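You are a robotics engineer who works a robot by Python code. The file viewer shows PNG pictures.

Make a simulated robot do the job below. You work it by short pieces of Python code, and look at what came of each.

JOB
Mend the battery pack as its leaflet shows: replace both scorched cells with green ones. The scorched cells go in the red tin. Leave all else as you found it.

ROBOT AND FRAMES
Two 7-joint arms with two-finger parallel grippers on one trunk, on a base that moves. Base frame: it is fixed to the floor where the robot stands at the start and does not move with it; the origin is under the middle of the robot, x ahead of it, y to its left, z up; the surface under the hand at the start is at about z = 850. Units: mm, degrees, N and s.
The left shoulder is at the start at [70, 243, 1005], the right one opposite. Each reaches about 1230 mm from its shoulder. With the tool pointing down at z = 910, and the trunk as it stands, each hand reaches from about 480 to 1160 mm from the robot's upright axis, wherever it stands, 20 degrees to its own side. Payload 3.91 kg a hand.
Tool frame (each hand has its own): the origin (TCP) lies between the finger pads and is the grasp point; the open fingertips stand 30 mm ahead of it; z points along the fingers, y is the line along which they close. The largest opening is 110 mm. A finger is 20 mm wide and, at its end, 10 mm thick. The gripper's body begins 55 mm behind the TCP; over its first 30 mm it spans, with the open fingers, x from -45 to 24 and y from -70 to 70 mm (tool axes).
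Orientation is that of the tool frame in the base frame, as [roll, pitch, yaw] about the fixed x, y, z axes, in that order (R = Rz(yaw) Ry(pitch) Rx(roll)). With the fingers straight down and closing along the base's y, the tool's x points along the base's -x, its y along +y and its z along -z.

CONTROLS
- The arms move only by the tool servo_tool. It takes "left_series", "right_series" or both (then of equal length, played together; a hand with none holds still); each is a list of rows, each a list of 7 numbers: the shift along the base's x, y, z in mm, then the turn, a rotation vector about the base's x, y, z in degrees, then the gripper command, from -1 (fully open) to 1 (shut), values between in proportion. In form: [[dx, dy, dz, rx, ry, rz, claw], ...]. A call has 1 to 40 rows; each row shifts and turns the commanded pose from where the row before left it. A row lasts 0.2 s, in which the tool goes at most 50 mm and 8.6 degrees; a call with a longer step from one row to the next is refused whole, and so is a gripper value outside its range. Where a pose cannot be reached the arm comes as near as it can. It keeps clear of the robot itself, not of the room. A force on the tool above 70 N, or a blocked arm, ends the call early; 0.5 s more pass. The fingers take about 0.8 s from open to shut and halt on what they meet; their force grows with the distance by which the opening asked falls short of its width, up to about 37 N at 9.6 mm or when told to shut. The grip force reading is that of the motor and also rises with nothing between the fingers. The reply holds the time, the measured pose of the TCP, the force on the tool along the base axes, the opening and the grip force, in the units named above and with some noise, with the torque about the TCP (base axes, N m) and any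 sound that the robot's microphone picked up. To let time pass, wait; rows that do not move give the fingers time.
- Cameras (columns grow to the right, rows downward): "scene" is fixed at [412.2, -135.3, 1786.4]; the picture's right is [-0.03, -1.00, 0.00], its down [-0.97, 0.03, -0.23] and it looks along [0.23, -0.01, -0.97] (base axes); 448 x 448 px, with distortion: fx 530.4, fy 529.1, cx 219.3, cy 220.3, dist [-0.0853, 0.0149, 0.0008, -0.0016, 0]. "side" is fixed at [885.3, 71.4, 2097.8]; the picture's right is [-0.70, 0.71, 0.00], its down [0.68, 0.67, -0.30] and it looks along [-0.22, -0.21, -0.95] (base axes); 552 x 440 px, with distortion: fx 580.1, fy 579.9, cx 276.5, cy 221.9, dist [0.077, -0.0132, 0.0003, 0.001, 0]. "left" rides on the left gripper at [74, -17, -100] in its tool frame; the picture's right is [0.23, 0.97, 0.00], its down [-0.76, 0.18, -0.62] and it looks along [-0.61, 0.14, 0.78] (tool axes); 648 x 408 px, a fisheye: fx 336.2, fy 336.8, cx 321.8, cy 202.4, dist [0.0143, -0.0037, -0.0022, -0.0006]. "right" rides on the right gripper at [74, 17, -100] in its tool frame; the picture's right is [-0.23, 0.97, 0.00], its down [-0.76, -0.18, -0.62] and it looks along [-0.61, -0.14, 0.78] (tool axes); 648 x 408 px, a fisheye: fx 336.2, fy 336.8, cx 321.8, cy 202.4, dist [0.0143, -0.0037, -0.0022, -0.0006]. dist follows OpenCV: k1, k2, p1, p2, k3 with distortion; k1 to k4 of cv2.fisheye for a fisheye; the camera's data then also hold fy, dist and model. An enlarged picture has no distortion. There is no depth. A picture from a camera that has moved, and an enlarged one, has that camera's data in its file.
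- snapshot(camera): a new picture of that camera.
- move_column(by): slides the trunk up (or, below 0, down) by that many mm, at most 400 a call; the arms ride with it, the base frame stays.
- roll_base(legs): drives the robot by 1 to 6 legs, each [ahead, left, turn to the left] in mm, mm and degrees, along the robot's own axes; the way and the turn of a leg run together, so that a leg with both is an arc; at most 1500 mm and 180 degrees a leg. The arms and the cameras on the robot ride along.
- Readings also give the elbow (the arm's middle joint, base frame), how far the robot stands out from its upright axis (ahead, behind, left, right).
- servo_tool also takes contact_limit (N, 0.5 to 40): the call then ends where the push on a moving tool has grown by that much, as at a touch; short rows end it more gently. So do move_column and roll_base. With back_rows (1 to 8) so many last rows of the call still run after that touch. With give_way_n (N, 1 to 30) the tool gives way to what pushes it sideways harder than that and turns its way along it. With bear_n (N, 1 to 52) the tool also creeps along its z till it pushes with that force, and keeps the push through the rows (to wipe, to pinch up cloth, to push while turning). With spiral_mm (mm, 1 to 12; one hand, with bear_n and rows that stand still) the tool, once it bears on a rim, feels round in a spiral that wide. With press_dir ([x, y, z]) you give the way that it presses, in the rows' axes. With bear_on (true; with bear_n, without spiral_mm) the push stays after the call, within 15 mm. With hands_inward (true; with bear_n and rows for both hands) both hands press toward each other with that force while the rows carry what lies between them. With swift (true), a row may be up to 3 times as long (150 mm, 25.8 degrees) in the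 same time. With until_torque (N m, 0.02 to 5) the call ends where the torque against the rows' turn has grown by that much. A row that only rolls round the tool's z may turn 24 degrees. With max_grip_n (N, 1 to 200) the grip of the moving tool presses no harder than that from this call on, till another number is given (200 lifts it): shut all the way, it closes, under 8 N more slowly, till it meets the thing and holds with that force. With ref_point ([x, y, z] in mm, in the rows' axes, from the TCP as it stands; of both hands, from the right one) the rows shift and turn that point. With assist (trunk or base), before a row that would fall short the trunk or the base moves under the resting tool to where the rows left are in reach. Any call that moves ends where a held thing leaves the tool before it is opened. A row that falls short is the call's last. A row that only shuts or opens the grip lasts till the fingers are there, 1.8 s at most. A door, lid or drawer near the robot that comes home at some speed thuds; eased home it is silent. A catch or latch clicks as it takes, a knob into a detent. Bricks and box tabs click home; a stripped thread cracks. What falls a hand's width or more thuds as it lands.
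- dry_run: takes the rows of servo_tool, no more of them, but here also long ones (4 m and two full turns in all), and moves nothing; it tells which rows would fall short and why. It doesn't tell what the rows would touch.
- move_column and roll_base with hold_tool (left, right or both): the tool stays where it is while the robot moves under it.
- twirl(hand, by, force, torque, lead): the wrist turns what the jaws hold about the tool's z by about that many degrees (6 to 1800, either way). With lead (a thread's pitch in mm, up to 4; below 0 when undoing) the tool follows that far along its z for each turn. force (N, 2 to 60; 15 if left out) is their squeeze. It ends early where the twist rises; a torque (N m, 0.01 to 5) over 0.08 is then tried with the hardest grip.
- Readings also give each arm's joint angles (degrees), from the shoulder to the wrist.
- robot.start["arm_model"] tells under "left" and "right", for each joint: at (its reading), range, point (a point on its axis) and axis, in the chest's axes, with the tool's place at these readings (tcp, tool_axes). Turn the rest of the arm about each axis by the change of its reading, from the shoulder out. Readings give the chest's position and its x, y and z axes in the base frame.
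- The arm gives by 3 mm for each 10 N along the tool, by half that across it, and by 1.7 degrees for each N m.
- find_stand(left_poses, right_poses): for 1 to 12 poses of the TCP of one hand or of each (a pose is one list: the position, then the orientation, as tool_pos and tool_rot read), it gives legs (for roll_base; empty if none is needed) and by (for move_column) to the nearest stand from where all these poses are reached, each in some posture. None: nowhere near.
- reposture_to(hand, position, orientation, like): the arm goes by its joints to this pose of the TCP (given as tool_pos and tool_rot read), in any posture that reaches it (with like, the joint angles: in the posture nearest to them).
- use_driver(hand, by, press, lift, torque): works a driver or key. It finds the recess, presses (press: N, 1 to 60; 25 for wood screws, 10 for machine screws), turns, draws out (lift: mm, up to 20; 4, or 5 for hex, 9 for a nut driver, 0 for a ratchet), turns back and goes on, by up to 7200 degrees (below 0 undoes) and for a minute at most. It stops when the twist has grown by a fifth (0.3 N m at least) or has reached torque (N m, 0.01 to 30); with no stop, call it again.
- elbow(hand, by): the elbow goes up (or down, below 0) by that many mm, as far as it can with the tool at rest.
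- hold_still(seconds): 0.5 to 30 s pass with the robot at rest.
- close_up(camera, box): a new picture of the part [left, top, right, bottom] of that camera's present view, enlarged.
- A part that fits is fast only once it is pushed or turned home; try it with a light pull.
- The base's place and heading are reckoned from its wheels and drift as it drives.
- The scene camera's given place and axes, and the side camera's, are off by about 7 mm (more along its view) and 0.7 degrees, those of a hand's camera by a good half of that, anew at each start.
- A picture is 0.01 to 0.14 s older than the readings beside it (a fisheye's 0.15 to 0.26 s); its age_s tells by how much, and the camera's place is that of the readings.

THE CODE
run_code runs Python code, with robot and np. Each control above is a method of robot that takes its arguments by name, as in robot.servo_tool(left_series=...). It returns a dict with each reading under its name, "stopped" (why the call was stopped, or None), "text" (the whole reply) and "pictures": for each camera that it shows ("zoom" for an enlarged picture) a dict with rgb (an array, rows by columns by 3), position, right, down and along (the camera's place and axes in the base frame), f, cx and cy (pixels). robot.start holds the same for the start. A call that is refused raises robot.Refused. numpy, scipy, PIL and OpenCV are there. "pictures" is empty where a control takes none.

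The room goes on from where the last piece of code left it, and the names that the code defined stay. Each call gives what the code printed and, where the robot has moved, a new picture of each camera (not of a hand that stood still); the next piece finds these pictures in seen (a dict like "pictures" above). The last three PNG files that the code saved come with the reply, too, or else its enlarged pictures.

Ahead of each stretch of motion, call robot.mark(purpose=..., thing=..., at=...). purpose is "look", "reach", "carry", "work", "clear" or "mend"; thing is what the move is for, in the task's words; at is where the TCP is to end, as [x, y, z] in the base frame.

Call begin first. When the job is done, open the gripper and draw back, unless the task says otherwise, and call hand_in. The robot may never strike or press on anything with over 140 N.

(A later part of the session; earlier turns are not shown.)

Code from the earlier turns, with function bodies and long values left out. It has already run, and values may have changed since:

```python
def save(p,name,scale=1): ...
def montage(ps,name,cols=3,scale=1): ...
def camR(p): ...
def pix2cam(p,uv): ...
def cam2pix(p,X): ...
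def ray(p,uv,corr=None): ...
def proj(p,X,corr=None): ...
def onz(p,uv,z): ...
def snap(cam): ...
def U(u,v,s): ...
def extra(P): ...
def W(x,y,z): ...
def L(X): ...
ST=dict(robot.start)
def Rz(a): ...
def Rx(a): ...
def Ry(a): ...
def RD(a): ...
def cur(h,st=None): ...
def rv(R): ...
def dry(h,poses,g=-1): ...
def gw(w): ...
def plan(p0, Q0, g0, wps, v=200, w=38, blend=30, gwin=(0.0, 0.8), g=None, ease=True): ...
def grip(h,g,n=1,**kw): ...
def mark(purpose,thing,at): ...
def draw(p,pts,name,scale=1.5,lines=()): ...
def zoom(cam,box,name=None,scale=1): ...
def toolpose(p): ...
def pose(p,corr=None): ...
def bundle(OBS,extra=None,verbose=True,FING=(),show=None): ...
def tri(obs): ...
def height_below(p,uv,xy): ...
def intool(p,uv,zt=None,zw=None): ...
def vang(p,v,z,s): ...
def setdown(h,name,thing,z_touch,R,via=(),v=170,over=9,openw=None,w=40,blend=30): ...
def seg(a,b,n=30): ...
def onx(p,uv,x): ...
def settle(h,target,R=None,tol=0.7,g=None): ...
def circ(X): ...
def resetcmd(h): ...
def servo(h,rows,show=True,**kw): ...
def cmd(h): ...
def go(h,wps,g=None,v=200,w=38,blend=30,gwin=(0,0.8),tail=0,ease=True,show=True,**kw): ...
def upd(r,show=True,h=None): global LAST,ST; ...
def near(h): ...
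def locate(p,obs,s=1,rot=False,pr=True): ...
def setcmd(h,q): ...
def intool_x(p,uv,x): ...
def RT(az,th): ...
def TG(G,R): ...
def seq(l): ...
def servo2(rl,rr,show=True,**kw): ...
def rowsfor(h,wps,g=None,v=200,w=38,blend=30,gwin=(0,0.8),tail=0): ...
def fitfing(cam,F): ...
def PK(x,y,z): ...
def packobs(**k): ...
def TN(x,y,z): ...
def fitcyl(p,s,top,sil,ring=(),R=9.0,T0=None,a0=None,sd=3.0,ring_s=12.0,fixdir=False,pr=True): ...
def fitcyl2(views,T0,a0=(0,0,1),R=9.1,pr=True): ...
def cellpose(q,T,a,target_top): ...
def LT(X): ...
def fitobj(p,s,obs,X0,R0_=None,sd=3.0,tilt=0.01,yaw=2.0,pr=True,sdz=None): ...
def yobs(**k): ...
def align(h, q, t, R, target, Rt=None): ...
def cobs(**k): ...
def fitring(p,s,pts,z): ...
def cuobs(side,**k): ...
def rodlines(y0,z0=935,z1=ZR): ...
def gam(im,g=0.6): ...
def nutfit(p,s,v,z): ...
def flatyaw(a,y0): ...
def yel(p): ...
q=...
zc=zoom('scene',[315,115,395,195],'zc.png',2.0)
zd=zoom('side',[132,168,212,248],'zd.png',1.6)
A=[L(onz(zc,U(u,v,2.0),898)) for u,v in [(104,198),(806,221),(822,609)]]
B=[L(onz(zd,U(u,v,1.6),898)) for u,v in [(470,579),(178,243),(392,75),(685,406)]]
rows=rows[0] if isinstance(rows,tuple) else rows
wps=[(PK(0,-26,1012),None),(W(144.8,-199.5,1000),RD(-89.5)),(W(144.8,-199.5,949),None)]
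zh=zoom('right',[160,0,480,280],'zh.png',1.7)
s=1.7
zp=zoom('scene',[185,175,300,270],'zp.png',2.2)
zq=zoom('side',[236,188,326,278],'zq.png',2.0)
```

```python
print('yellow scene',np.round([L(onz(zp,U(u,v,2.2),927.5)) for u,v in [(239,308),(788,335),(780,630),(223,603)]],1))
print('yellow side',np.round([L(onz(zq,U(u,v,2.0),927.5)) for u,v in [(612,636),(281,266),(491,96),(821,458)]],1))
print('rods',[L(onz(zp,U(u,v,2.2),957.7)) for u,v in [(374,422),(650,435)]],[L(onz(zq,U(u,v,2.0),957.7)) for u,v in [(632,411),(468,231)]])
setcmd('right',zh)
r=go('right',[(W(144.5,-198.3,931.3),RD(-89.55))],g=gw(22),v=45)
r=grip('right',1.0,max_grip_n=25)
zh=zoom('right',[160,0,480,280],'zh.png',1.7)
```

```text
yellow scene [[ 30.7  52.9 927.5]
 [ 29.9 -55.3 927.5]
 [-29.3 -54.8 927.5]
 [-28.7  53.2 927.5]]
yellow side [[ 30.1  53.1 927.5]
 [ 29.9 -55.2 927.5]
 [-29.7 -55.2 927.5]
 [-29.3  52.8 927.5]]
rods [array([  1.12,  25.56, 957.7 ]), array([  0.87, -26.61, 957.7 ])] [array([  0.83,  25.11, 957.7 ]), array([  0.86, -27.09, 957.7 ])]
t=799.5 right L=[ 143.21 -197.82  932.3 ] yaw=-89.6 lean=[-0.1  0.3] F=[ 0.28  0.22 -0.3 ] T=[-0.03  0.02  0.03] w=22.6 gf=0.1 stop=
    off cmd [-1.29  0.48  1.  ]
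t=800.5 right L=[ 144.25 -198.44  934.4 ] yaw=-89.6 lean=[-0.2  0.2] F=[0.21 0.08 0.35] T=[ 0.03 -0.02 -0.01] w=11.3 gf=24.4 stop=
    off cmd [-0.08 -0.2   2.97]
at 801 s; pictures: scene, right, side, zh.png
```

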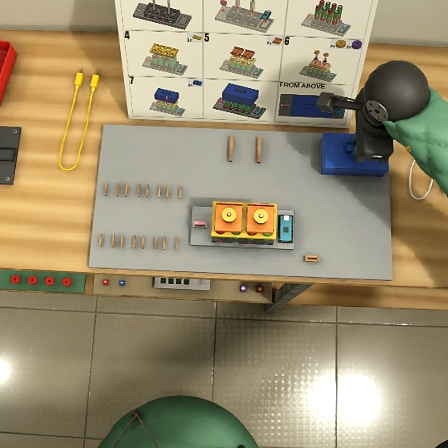

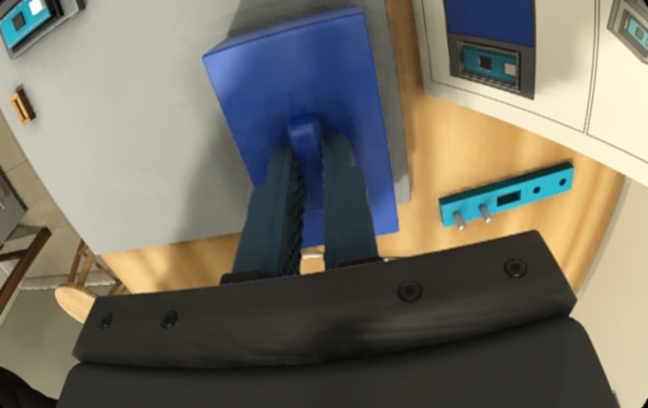

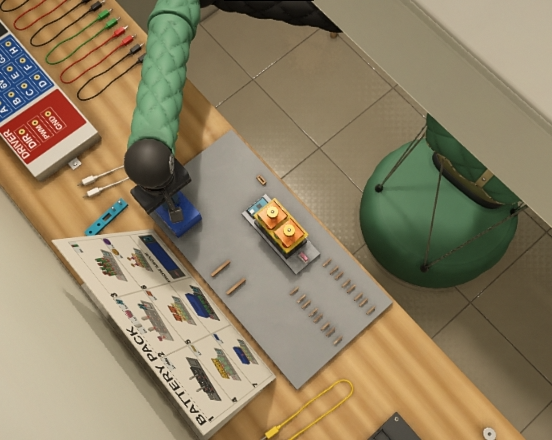

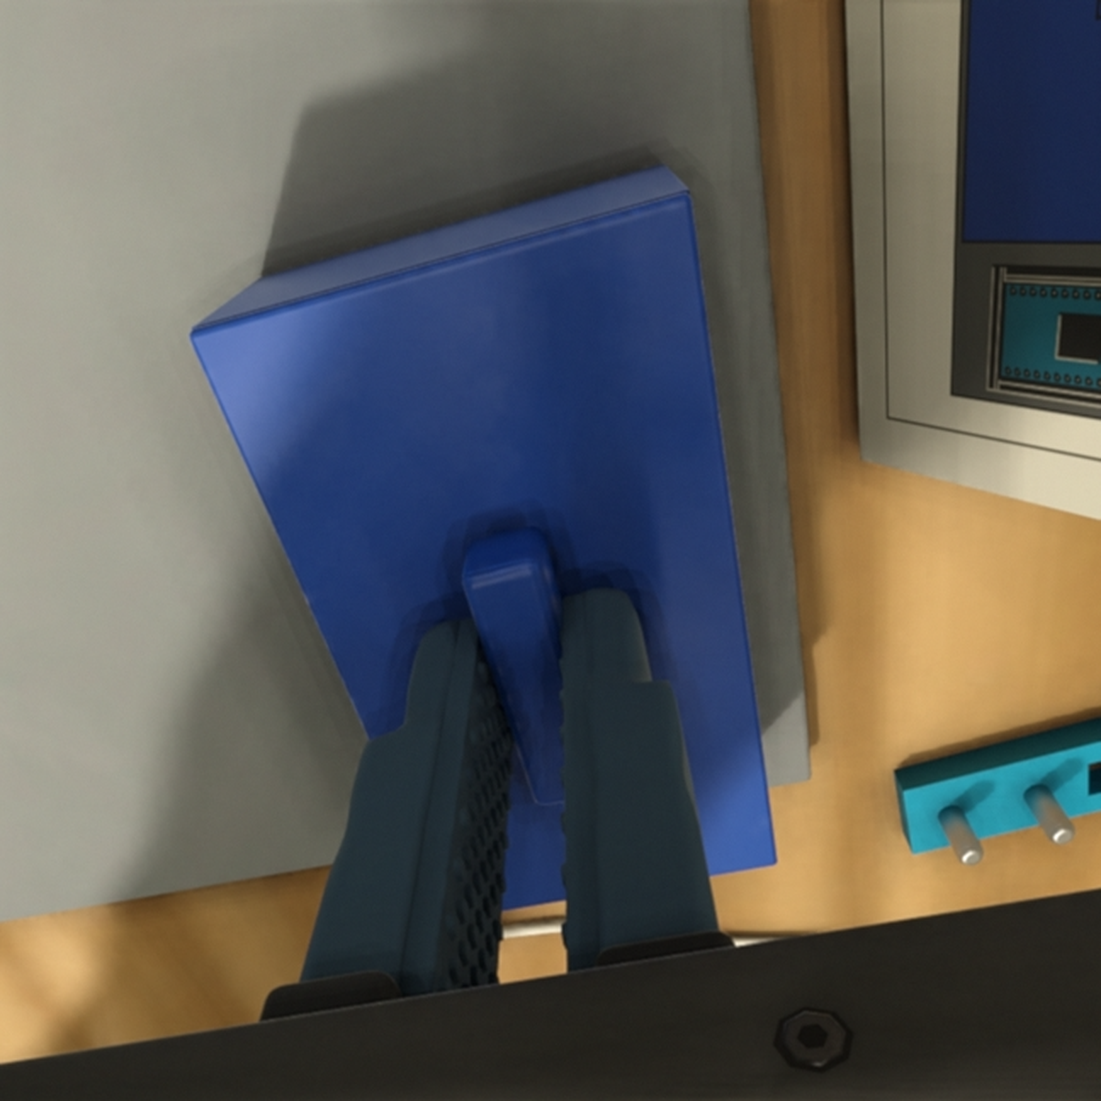

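```python
from scipy.optimize import least_squares
from scipy.spatial.transform import Rotation as Rot_
def prj(p,X):
    d=np.asarray(X,float)-p['position']; z=d@p['along']
    return np.array([p['cx']+p['f']*(d@p['right'])/z, p['cy']+p['f']*(d@p['down'])/z])
HX,HY,HZ=33.8,57.85,38.0
CC={'NL':(-HX,HY,0),'FL':(HX,HY,0),'FR':(HX,-HY,0),'NR':(-HX,-HY,0),'NLb':(-HX,HY,-HZ),'FLb':(HX,HY,-HZ),'FRb':(HX,-HY,-HZ),'NRb':(-HX,-HY,-HZ)}
RL=np.array([W(1,0,0)-W(0,0,0),W(0,1,0)-W(0,0,0),[0,0,1.]]).T
def covfit(sets,X0,tilt=0.3):
    def f(x):
        Rm=RL@Rot_.from_rotvec(np.radians(x[3:])).as_matrix(); o=W(*x[:3]); e=[]
        for p,s,ob in sets:
            for k,uv in ob.items(): e+=list((prj(p,o+Rm@np.array(CC[k]))-np.array(U(*uv,s)))*s)
        return np.array(e+[x[3]/tilt,x[4]/tilt])
    r_=least_squares(f,list(X0)+[0,0,0]); print('cover',np.round(r_.x,2),'res',np.round(r_.fun,1)); return r_.x
x=covfit([(zh,1.7,dict(NL=(190,333),FL=(691,191),FR=(777,862),NLb=(261,277),FLb=(665,164)))],(144,-198,898))
t,R=zh['tool']; print('cover top centre in tool',R.T@(W(*x[:3])-t))
```

```text
cover [ 140.45 -201.54  897.49   -0.1     0.09    0.72] res [-0.5 -1.2  0.1  1.6  1.  -0.   0.5  0.3 -0.8 -0.8 -0.3  0.3]
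cover top centre in tool [-3.2  -3.69 36.91]
at 801 s; pictures: none, as the robot has not moved
```

```python
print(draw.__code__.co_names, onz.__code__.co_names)
def prj(p,X): return np.array(proj(p,np.asarray(X,float))).ravel()[:2]
x=covfit([(zh,1.7,dict(NL=(190,333),FL=(691,191),FR=(777,862),NLb=(261,277),FLb=(665,164)))],(144,-198,898))
t,R=zh['tool']; print('cover top centre in tool',R.T@(W(*x[:3])-t))
```

```text
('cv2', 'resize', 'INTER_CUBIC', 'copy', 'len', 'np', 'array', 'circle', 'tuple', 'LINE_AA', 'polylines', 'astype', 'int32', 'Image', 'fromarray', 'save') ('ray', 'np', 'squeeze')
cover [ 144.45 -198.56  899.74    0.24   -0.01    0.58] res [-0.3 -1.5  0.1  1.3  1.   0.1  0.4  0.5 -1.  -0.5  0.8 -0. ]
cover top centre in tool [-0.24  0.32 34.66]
at 801 s; pictures: none, as the robot has not moved
```

```python
BP={}
for nm,a,b in [('FL',(64,351),(698,846)),('NL',(44,684),(938,643)),('FR',(937,388),(163,250)),('NR',(932,722),(403,55))]:
    X,e=tri([(zp,U(*a,2.2)),(zq,U(*b,2.0))]); BP[nm]=X; print(nm,L(X),e)
YP={}
for nm,a,b in [('FL',(239,308),(612,636)),('FR',(788,335),(281,266)),('NR',(780,630),(491,96)),('NL',(223,603),(821,458))]:
    X,e=tri([(zp,U(*a,2.2)),(zq,U(*b,2.0))]); YP[nm]=X; print('yellow',nm,L(X),e)
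YC=np.mean(list(YP.values()),0); print(L(YC))
mark('carry','blue cover',W(0.5,-1,995))
p0=cmd('right')[0]
wps=[(p0+np.array([0,0,50]),None),(W(110,-150,1052),None),(W(0.3,-1.1,1058),RD(-90.5)),(W(0.3,-1.1,1012),None)]
r=go('right',wps,v=150,blend=18,tail=2)
zh=zoom('right',[160,0,480,280],'zh.png',1.7)
zp2=zoom('scene',[185,175,300,270],'zp2.png',2.2)
zq2=zoom('side',[236,188,326,278],'zq2.png',2.0)
```

```text
FL [ 36.08  90.53 869.1 ] [0.23 0.23]
NL [-34.79  90.71 867.59] [0.3 0.3]
FR [ 36.43 -92.55 867.11] [0.15 0.15]
NR [-35.01 -92.29 868.45] [0. 0.]
yellow FL [ 30.37  53.09 928.4 ] [0.23 0.23]
yellow FR [ 29.92 -55.24 927.52] [0.02 0.02]
yellow NR [-29.49 -54.82 928.41] [0.09 0.09]
yellow NL [-28.98  53.11 928.9 ] [0.08 0.08]
[  0.46  -0.97 928.31]
t=804.8 right L=[   0.02   -2.48 1012.9 ] yaw=-90.7 lean=[-0.  -0.1] F=[ 0.28 -0.01 -1.01] T=[-0.03  0.04 -0.02] w=11.3 gf=24.5 stop=
    off cmd [-0.28 -1.38  0.9 ]
at 805 s; pictures: scene, right, side, zh.png, zp2.png, zq2.png
```

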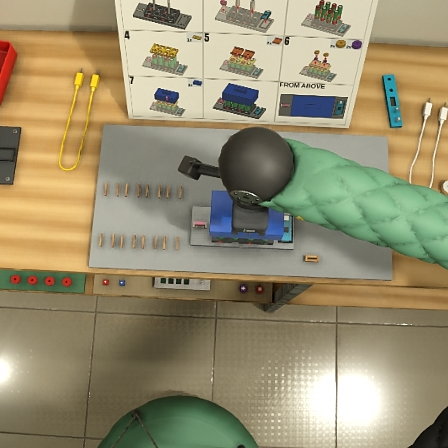

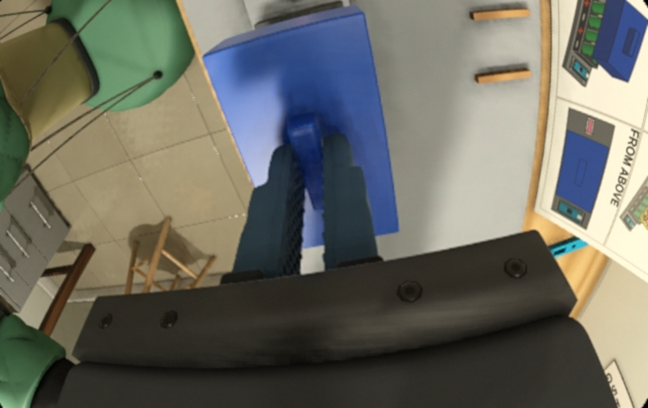

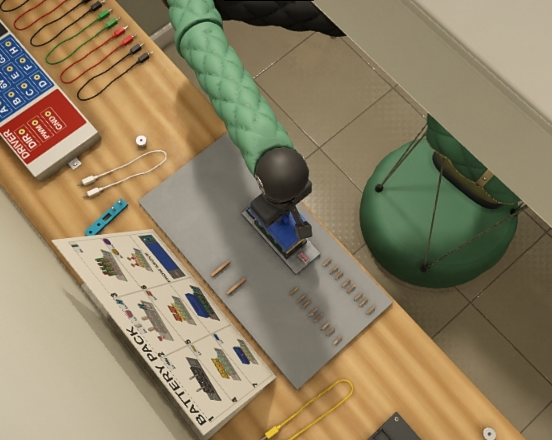

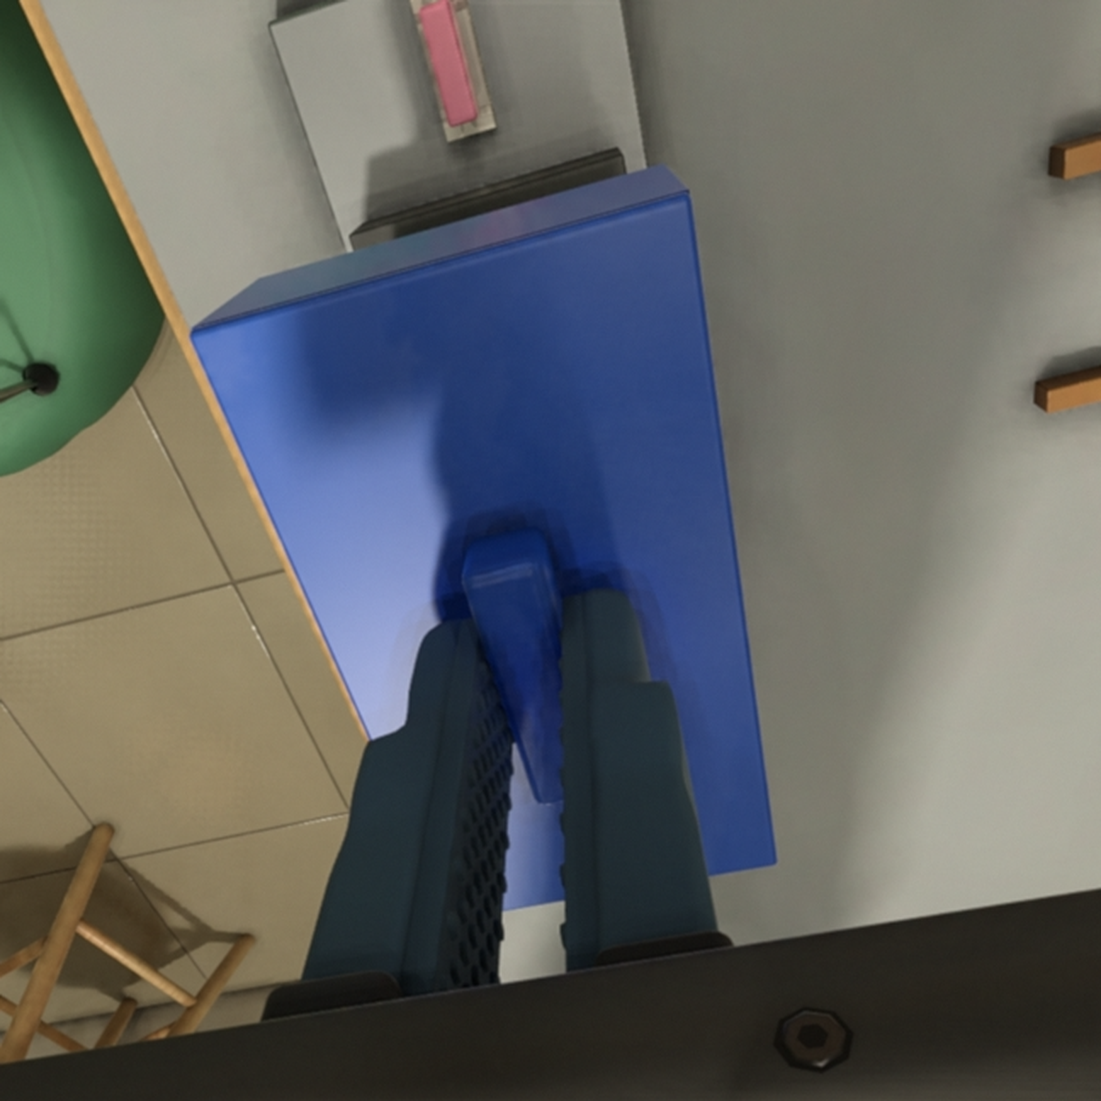

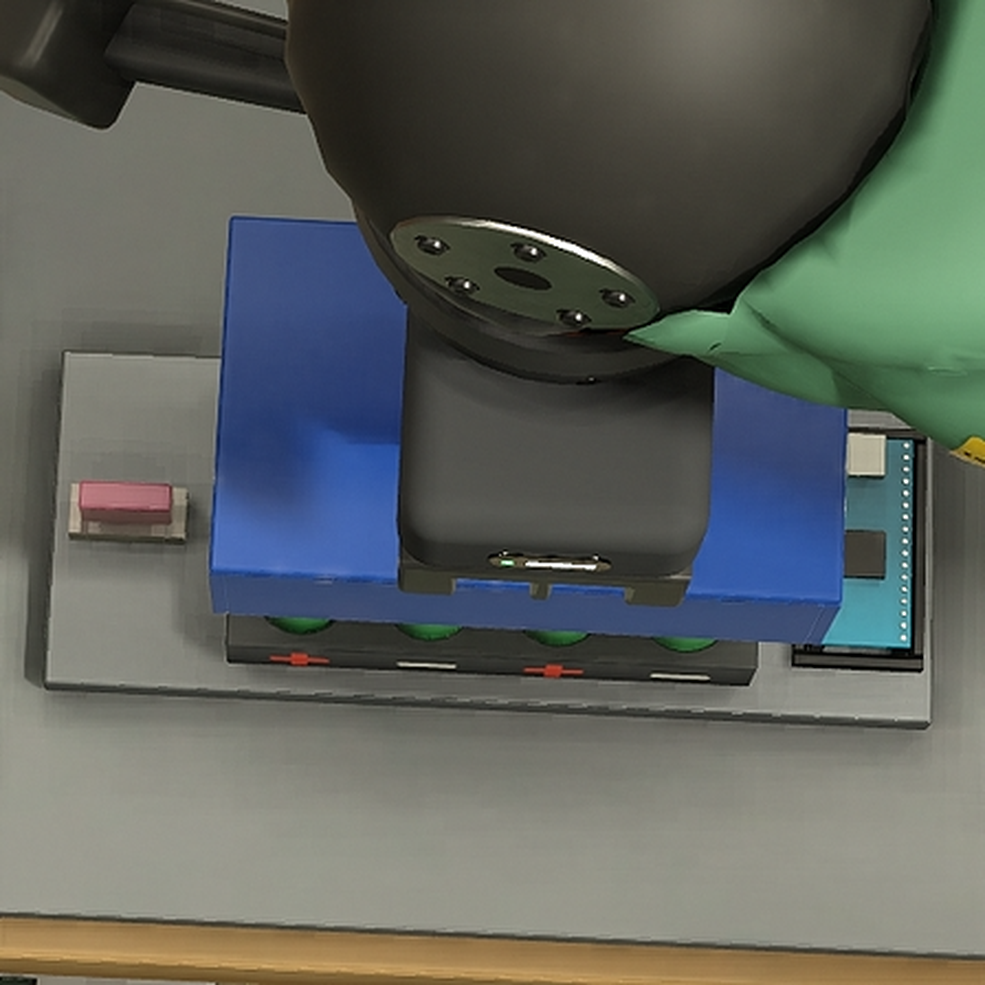

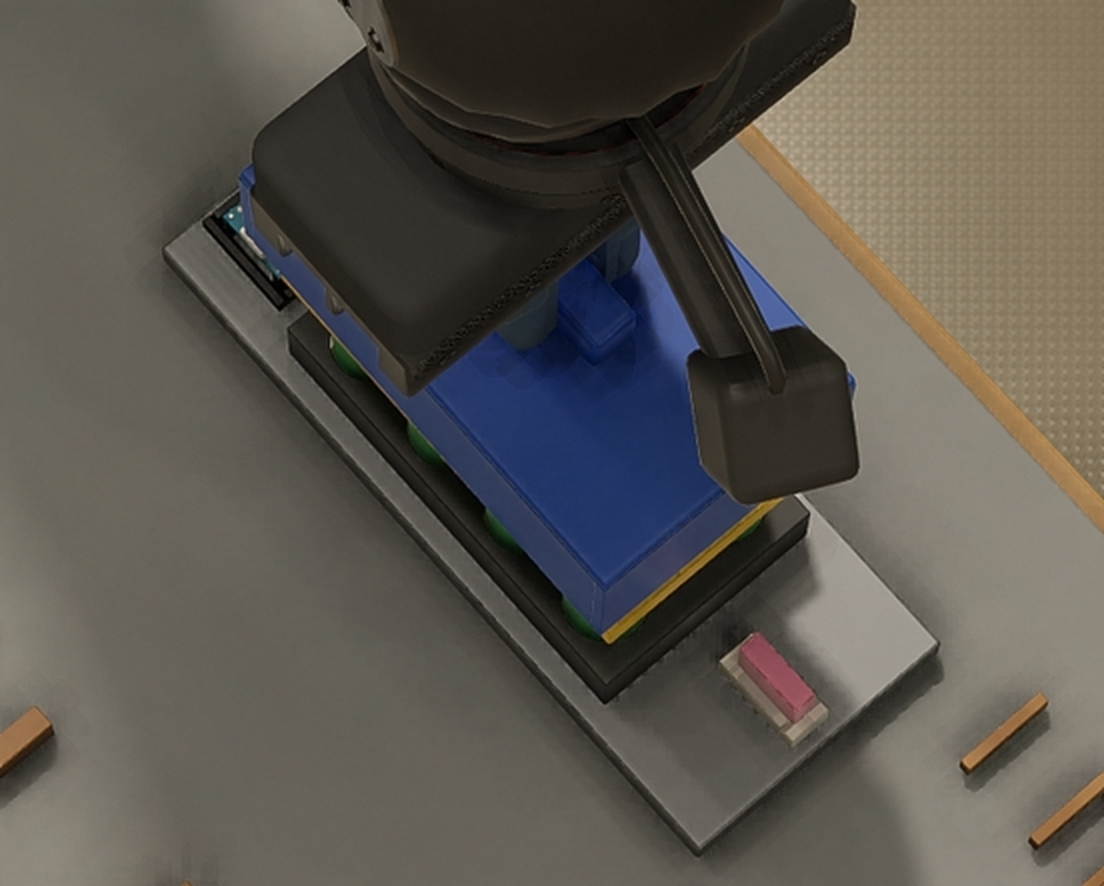

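```python
xs=covfit([(zp2,2.2,dict(FL=(230,216),NL=(209,569),NR=(841,600),NLb=(213,612),NRb=(822,644))),(zq2,2.0,dict(FL=(605,586),FLb=(603,634),NL=(855,380),FR=(238,178)))],(0,-1,978),tilt=0.3)
print('bottom centre',L(W(*xs[:3])+RL@Rot_.from_rotvec(np.radians(xs[3:])).as_matrix()@np.array([0,0,-38])))
yw=np.degrees(np.arctan2(-((L(YP['FL'])+L(YP['NL']))/2-(L(YP['FR'])+L(YP['NR']))/2)[0],108.1)); print('yellow centre',L(YC),'yaw',yw)
# hand camera check
print('base NL',L(onz(zh,U(271,25,1.7),868)),L(BP['NL']))
print('block',L(onz(zh,U(349,236,1.7),885.2)),L(onz(zh,U(624,155,1.7),885.2)))
print(L(zh['tool'][0]))
```

```text
cover [  0.05  -3.5  979.13   0.03   0.36  -0.35] res [-0.5 -0.5  0.6  0.4  2.3  0.4  0.4  0.9 -2.  -1.3 -0.3  1.8 -0.5  0.9  0.4 -0.4  0.9 -1.7  0.1  1.2]
bottom centre [ -0.19  -3.47 941.13]
yellow centre [  0.46  -0.97 928.31] yaw -0.25158479022830643
base NL [-33.62  90.41 868.  ] [-34.79  90.71 867.59]
block [-28.54  52.8  885.2 ] [ 31.27  52.63 885.2 ]
[   0.02   -2.48 1012.9 ]
at 805 s; pictures: none, as the robot has not moved
```

```python
near('right')
p0,R0=cmd('right')[:2]
d=W(0.7,2.35,-9.5)-W(0,0,0)
Rn=Rot_.from_rotvec(np.radians([0,0,0.1])).as_matrix()@R0
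r=go('right',[(p0+d,Rn)],v=14,tail=2)
zh=zoom('right',[200,0,400,120],'zh.png',1.7)
zp2=zoom('scene',[185,175,300,270],'zp2.png',2.2)
zq2=zoom('side',[236,188,326,278],'zq2.png',2.0)
```

```text
t=806.5 right L=[   0.05   -0.17 1002.9 ] yaw=-90.6 lean=[ 0.1 -0.1] F=[ 0.37 -0.18 -0.78] T=[0.02 0.01 0.03] w=11.3 gf=24.0 stop=
    off cmd [-0.67 -0.04 -0.5 ]
at 807 s; pictures: scene, right, side, zh.png, zp2.png, zq2.png
```

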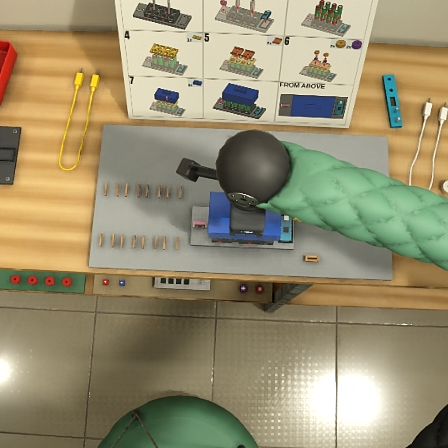

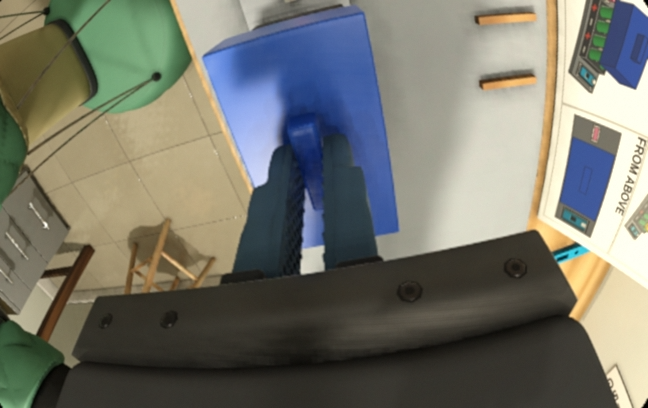

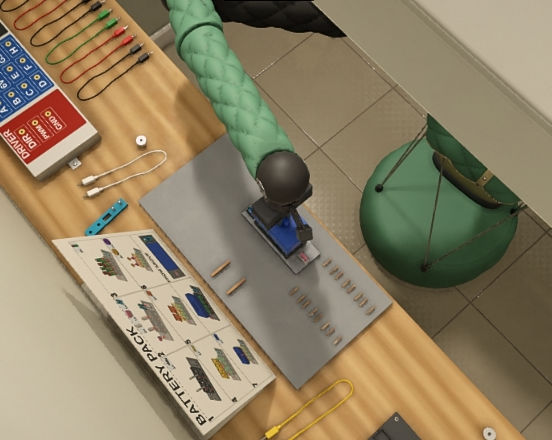

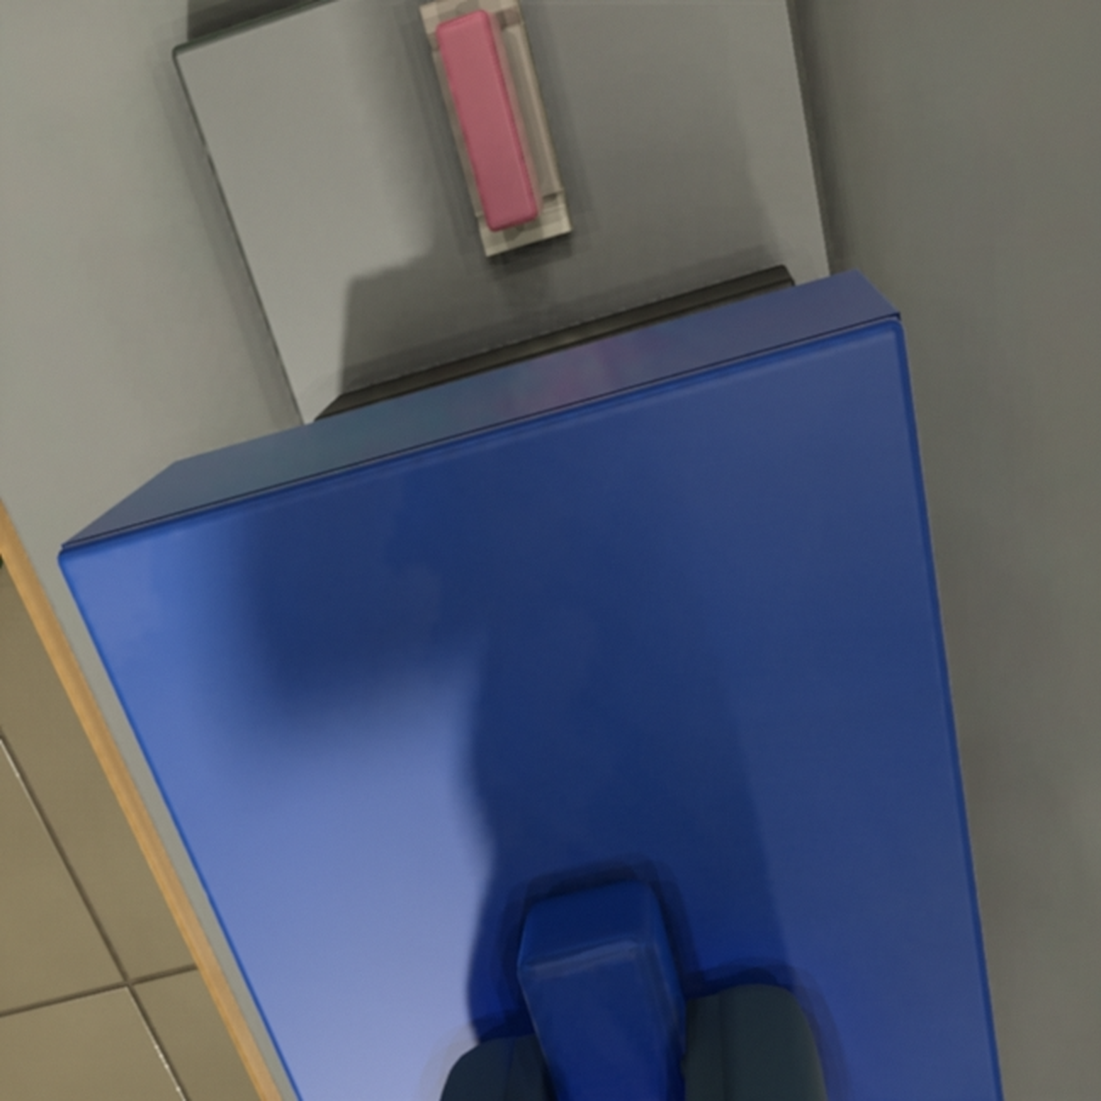

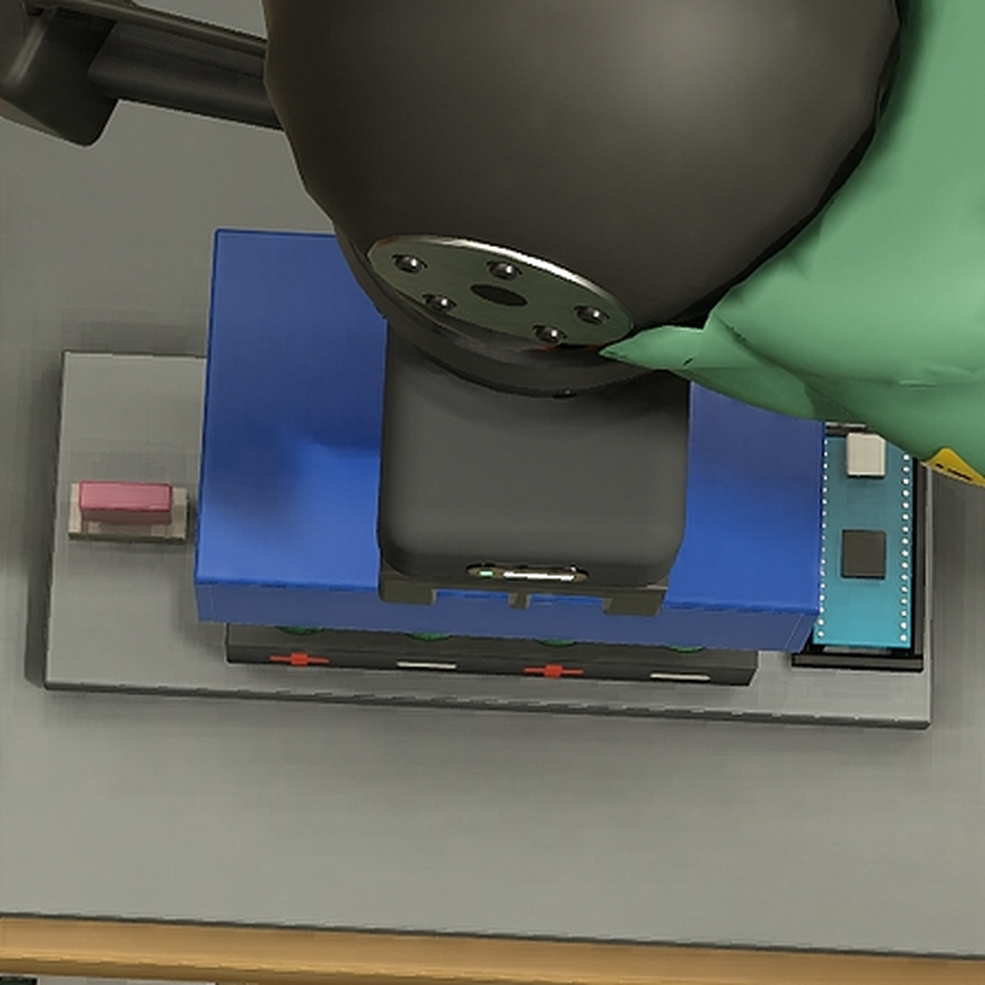

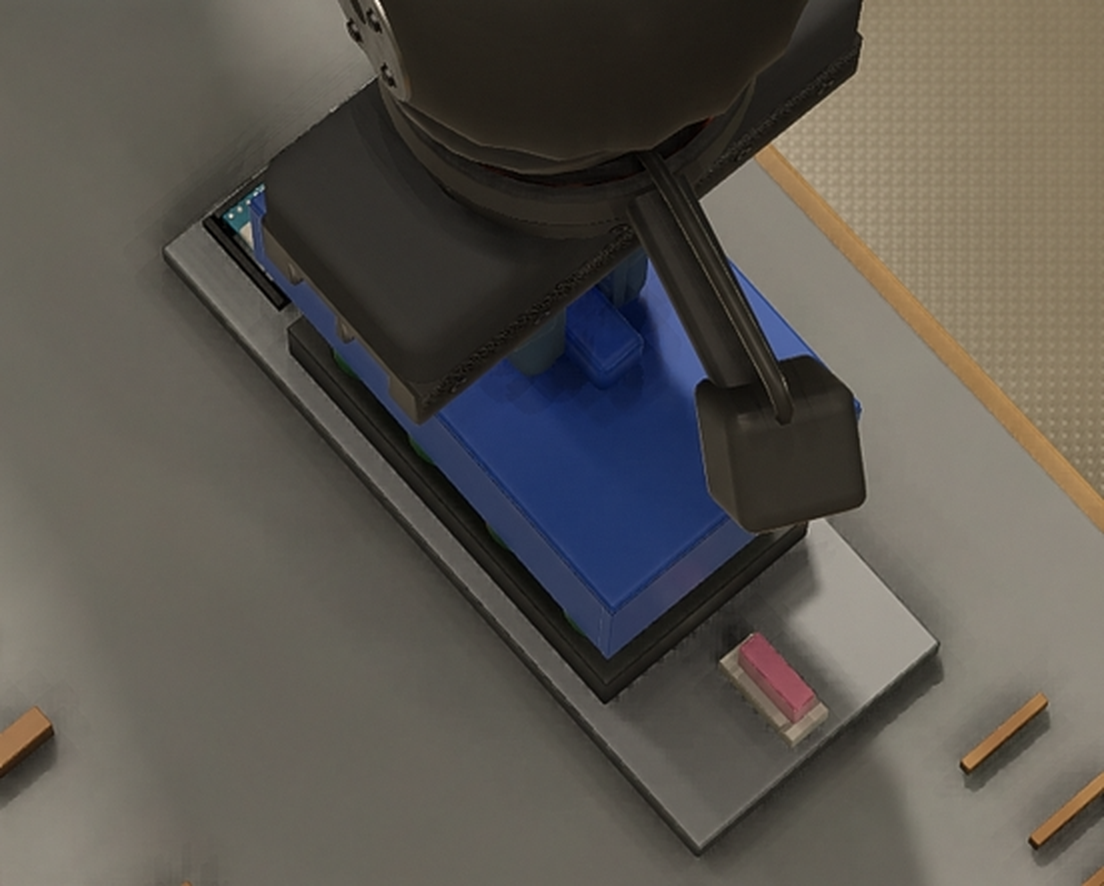

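```python
xs=covfit([(zp2,2.2,dict(FL=(215,229),NL=(194,580),NR=(818,610),NLb=(198,621),NRb=(799,652))),(zq2,2.0,dict(FL=(612,610),FLb=(609,658),NL=(862,407),FR=(250,205)))],(0,-1,970),tilt=0.3)
cb=L(W(*xs[:3])+RL@Rot_.from_rotvec(np.radians(xs[3:])).as_matrix()@np.array([0,0,-38]))
print('bottom centre',cb,'minus yellow',cb-L(YC))
```

```text
cover [  0.22  -0.46 968.78   0.05   0.08  -0.42] res [-0.5  0.2  0.2 -0.5  1.9  0.9  0.5  0.1 -1.1 -0.7  0.7  2.4  0.6  1.1 -0.5 -0.7 -0.1 -1.9  0.2  0.3]
bottom centre [  0.17  -0.42 930.78] minus yellow [-0.29  0.54  2.47]
at 807 s; pictures: none, as the robot has not moved
```

```python
p0,R0=cmd('right')[:2]
mark('work','blue cover',W(0.3,-0.7,994.7))
d1=W(0.3,-0.55,-0.6)-W(0,0,0); d2=W(0.3,-0.55,-14)-W(0,0,0)
Rn=Rot_.from_rotvec(np.radians([0,0,0.15])).as_matrix()@R0
r=go('right',[(p0+d1,Rn),(p0+d2,None)],v=7,blend=0.3,ease=False,contact_limit=15)
print(r['text'][r['text'].find('right_tool_pos'):])
zh=zoom('right',[160,0,480,280],'zh.png',1.7)
zp2=zoom('scene',[185,175,300,270],'zp2.png',2.2)
zq2=zoom('side',[236,188,326,278],'zq2.png',2.0)
```

```text
t=809.4 right L=[  1.52   0.24 994.2 ] yaw=-90.7 lean=[0.3 0.2] F=[0.67 0.45 0.2 ] T=[ 0.14 -0.08 -0.03] w=11.3 gf=24.0 stop=stopped in row 11 (right hand): the force on the tool changed by as much as was asked; the commanded pose now 
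    ['heard: snap']
right_tool_pos: [620.4, -183.7, 994.2]
right_tool_rot: [179.7, -0.2, 85.1]
right_force: [0.7, 0.4, 0.2]
right_ft_torque: [0.13, -0.09, -0.03]
right_width: 11.3
right_grasp_force: 24.0
right_joint angles: [102.7, 51.3, -83.0, 121.6, -74.7, 99.7, -13.1]
right_elbow: [428.7, -639.5, 1091.6]
right joints allow a turn about the tool's z of: [190.0, -160.0]
trunk travel left (down, up): [-452.0, 488.0]
robot x, y, heading: [0.6, 1.8, -0.1]
stands out: [678.0, 270.0, 865.0, 722.0]
chest position: [6.9, 0.8, 1006.0]
chest axes: [[1.0, -0.0001, -0.0069], [0.0001, 1.0, -0.0018], [0.0069, 0.0018, 1.0]]
heard: snap
stopped in row 11 (right hand): the force on the tool changed by as much as was asked; the commanded pose now lies on the row's line, as far along as the tool got
at 809 s; pictures: scene, right, side, zh.png, zp2.png, zq2.png
```

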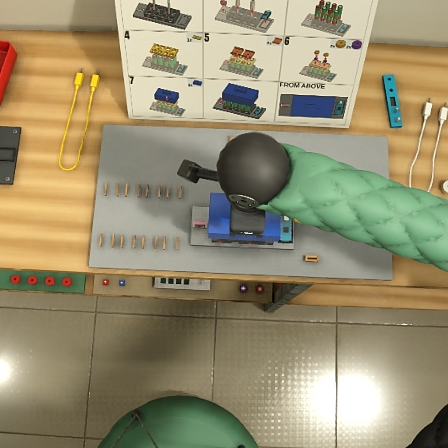

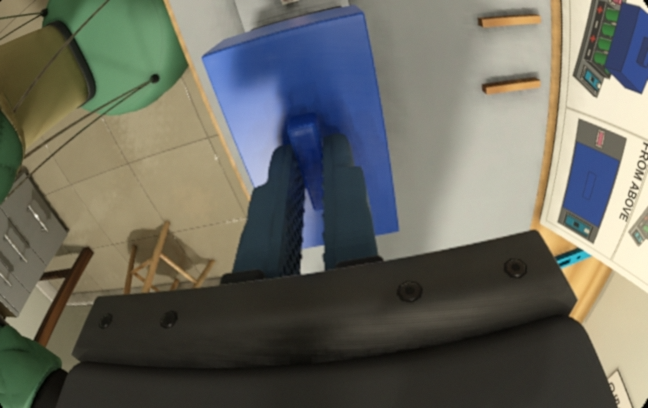

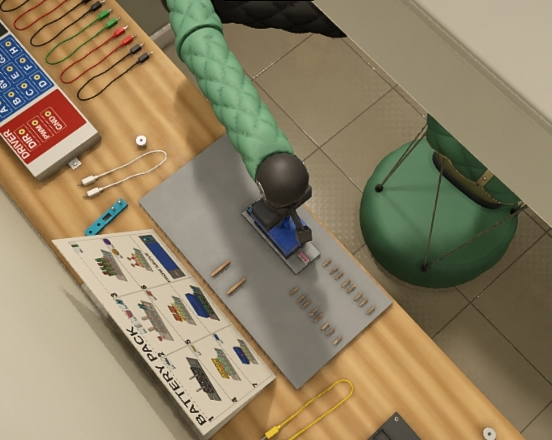

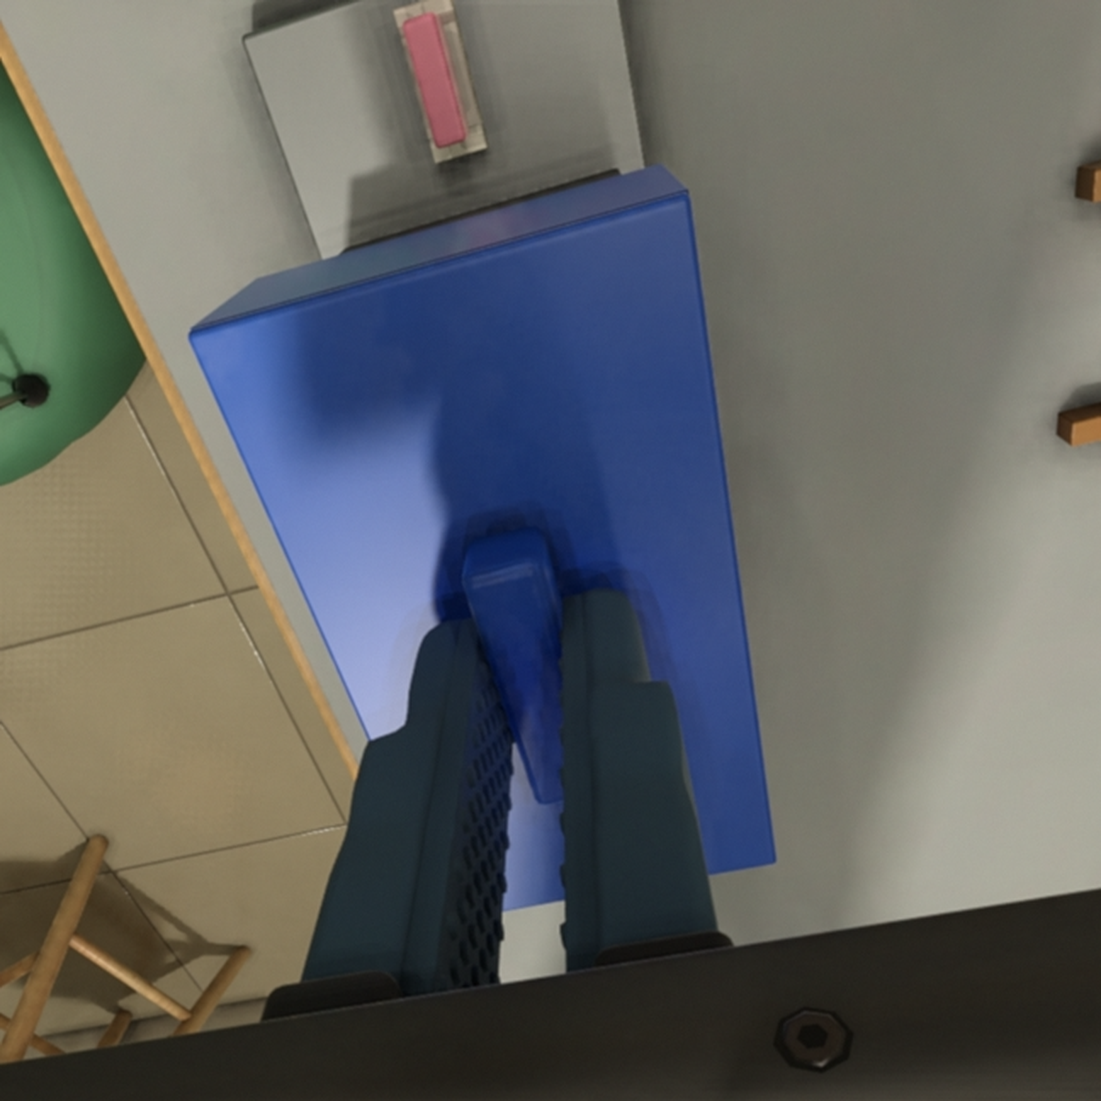

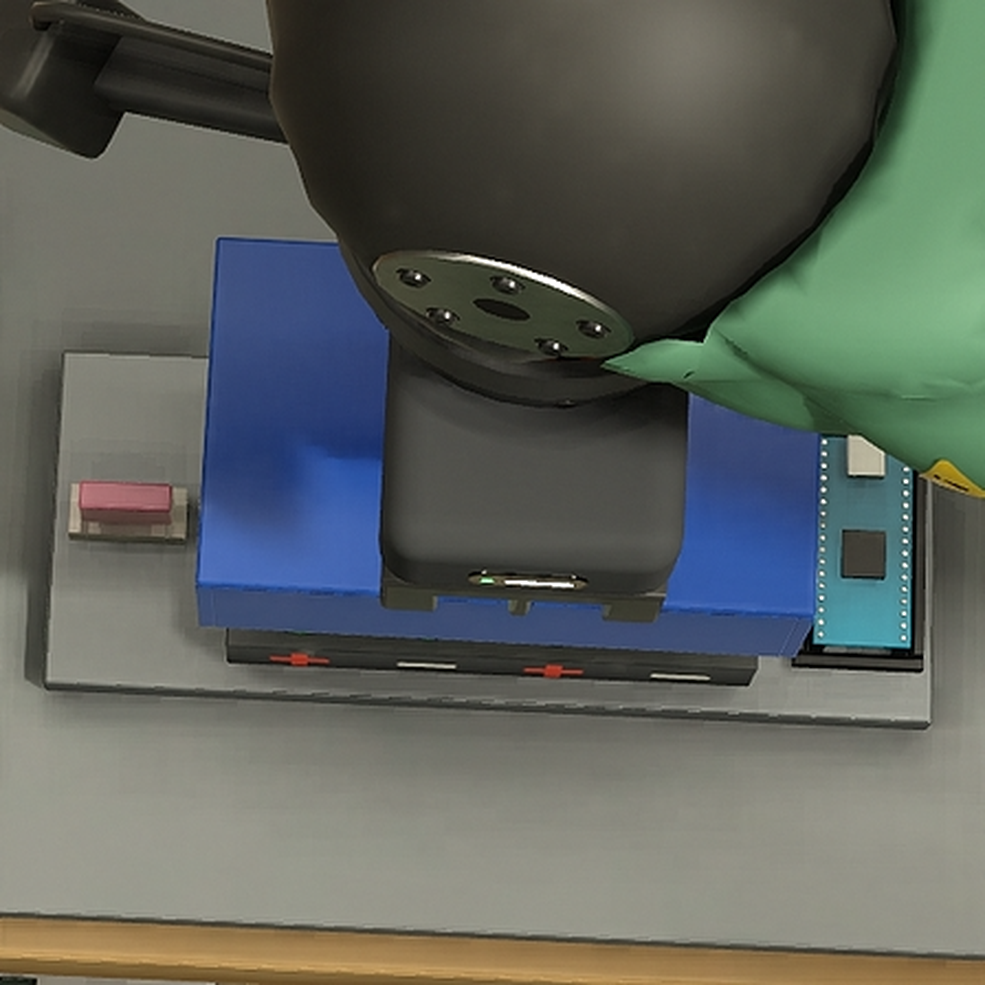

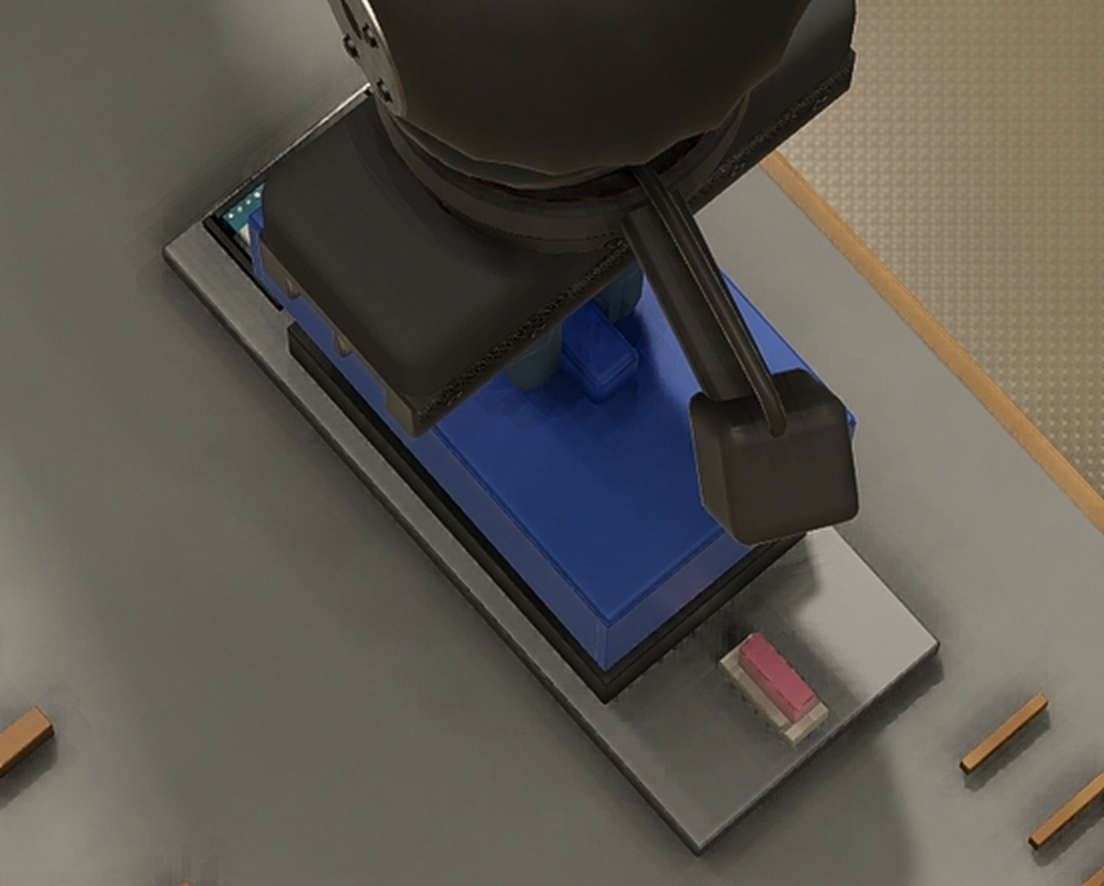

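```python
xs=covfit([(zp2,2.2,dict(FL=(217,238),NL=(196,584),NR=(814,615),NLb=(199,626),NRb=(796,657))),(zq2,2.0,dict(FL=(609,624),FLb=(606,671),NL=(857,422),FR=(248,219)))],(0,-1,962),tilt=0.3)
mark('work','blue cover',W(0.8,-0.5,996))
r=robot.servo_tool(right_series=[[0,0,0.25,0,0,0,1.0]]*8,contact_limit=3)
upd(r,h='right')
print(r['text'][r['text'].find('right_tool_pos'):])
```

```text
cover [  1.03  -0.5  960.4   -0.07   0.24  -0.46] res [-1.1 -0.2 -0.5  0.5  1.3  0.8  1.2  0.1 -2.  -0.8 -0.4  1.6 -0.3 -0.  -1.  -1.3  0.6 -0.9 -0.2  0.8]
t=810.3 right L=[  1.52   0.24 994.2 ] yaw=-90.7 lean=[0.3 0.2] F=[-0.39 -0.13 -0.6 ] T=[ 0.04 -0.01 -0.03] w=11.3 gf=24.4 stop=stopped in row 2 (right hand): the force on the tool changed by as much as was asked; the commanded pose now l
right_tool_pos: [620.4, -183.7, 994.2]
right_tool_rot: [179.7, -0.2, 85.1]
right_force: [-0.4, -0.1, -0.6]
right_ft_torque: [0.04, -0.01, -0.03]
right_width: 11.3
right_grasp_force: 24.4
right_joint angles: [102.7, 51.3, -82.9, 121.6, -74.7, 99.7, -13.1]
right_elbow: [428.7, -639.5, 1091.6]
right joints allow a turn about the tool's z of: [190.0, -160.0]
trunk travel left (down, up): [-452.0, 488.0]
robot x, y, heading: [0.6, 1.8, -0.1]
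stands out: [677.0, 270.0, 865.0, 722.0]
chest position: [6.9, 0.8, 1006.1]
chest axes: [[1.0, 0.0, -0.0069], [0.0, 1.0, -0.0018], [0.0069, 0.0018, 1.0]]
stopped in row 2 (right hand): the force on the tool changed by as much as was asked; the commanded pose now lies on the row's line, as far along as the tool got
at 810 s; pictures: scene, side
```

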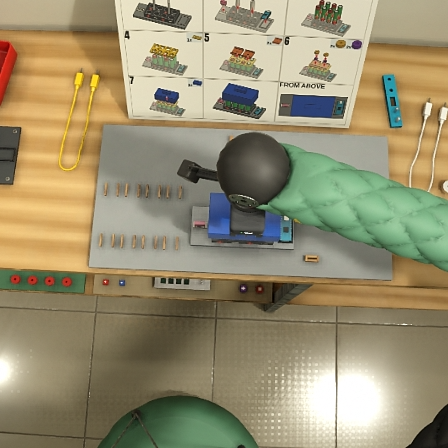

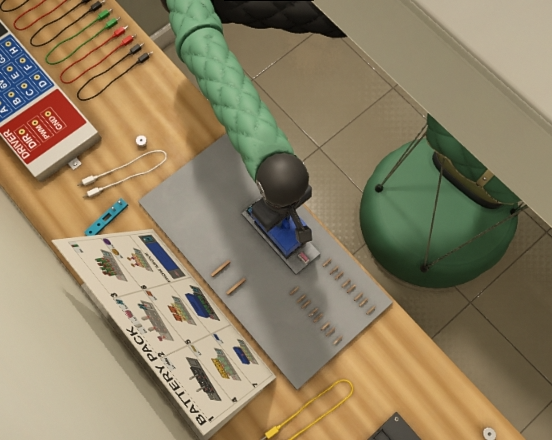

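```python
resetcmd('right')
mark('clear','blue cover',[520,-450,1100])
r=grip('right',gw(32))
p0=cmd('right')[0]
r=go('right',[(p0+np.array([0,0,55]),None),(np.array([520,-450,1100.]),None)],g=gw(60),gwin=(0.1,0.7),v=170,blend=20)
print(r.get('heard'))
zp2=zoom('scene',[185,175,300,270],'zp2.png',2.2)
zq2=zoom('side',[236,188,326,278],'zq2.png',2.0)
zs=robot.snapshot(camera='scene')
```

```text
t=810.8 right L=[ -0.47   0.09 994.1 ] yaw=-90.6 lean=[ 0.2 -0. ] F=[ 1.16 -0.32  0.39] T=[-0.01 -0.   -0.02] w=32.3 gf=0.0 stop=
    off cmd [-1.99 -0.15 -0.1 ]
t=814.4 right L=[ -78.4  -272.75 1100.1 ] yaw=-90.2 lean=[-0.1  0. ] F=[0.39 0.13 0.  ] T=[-0.01 -0.    0.  ] w=60.3 gf=0.1 stop=
    off cmd [ 0.71 -0.05  0.1 ]
None
at 814 s; pictures: scene, right, side, zp2.png, zq2.png
```

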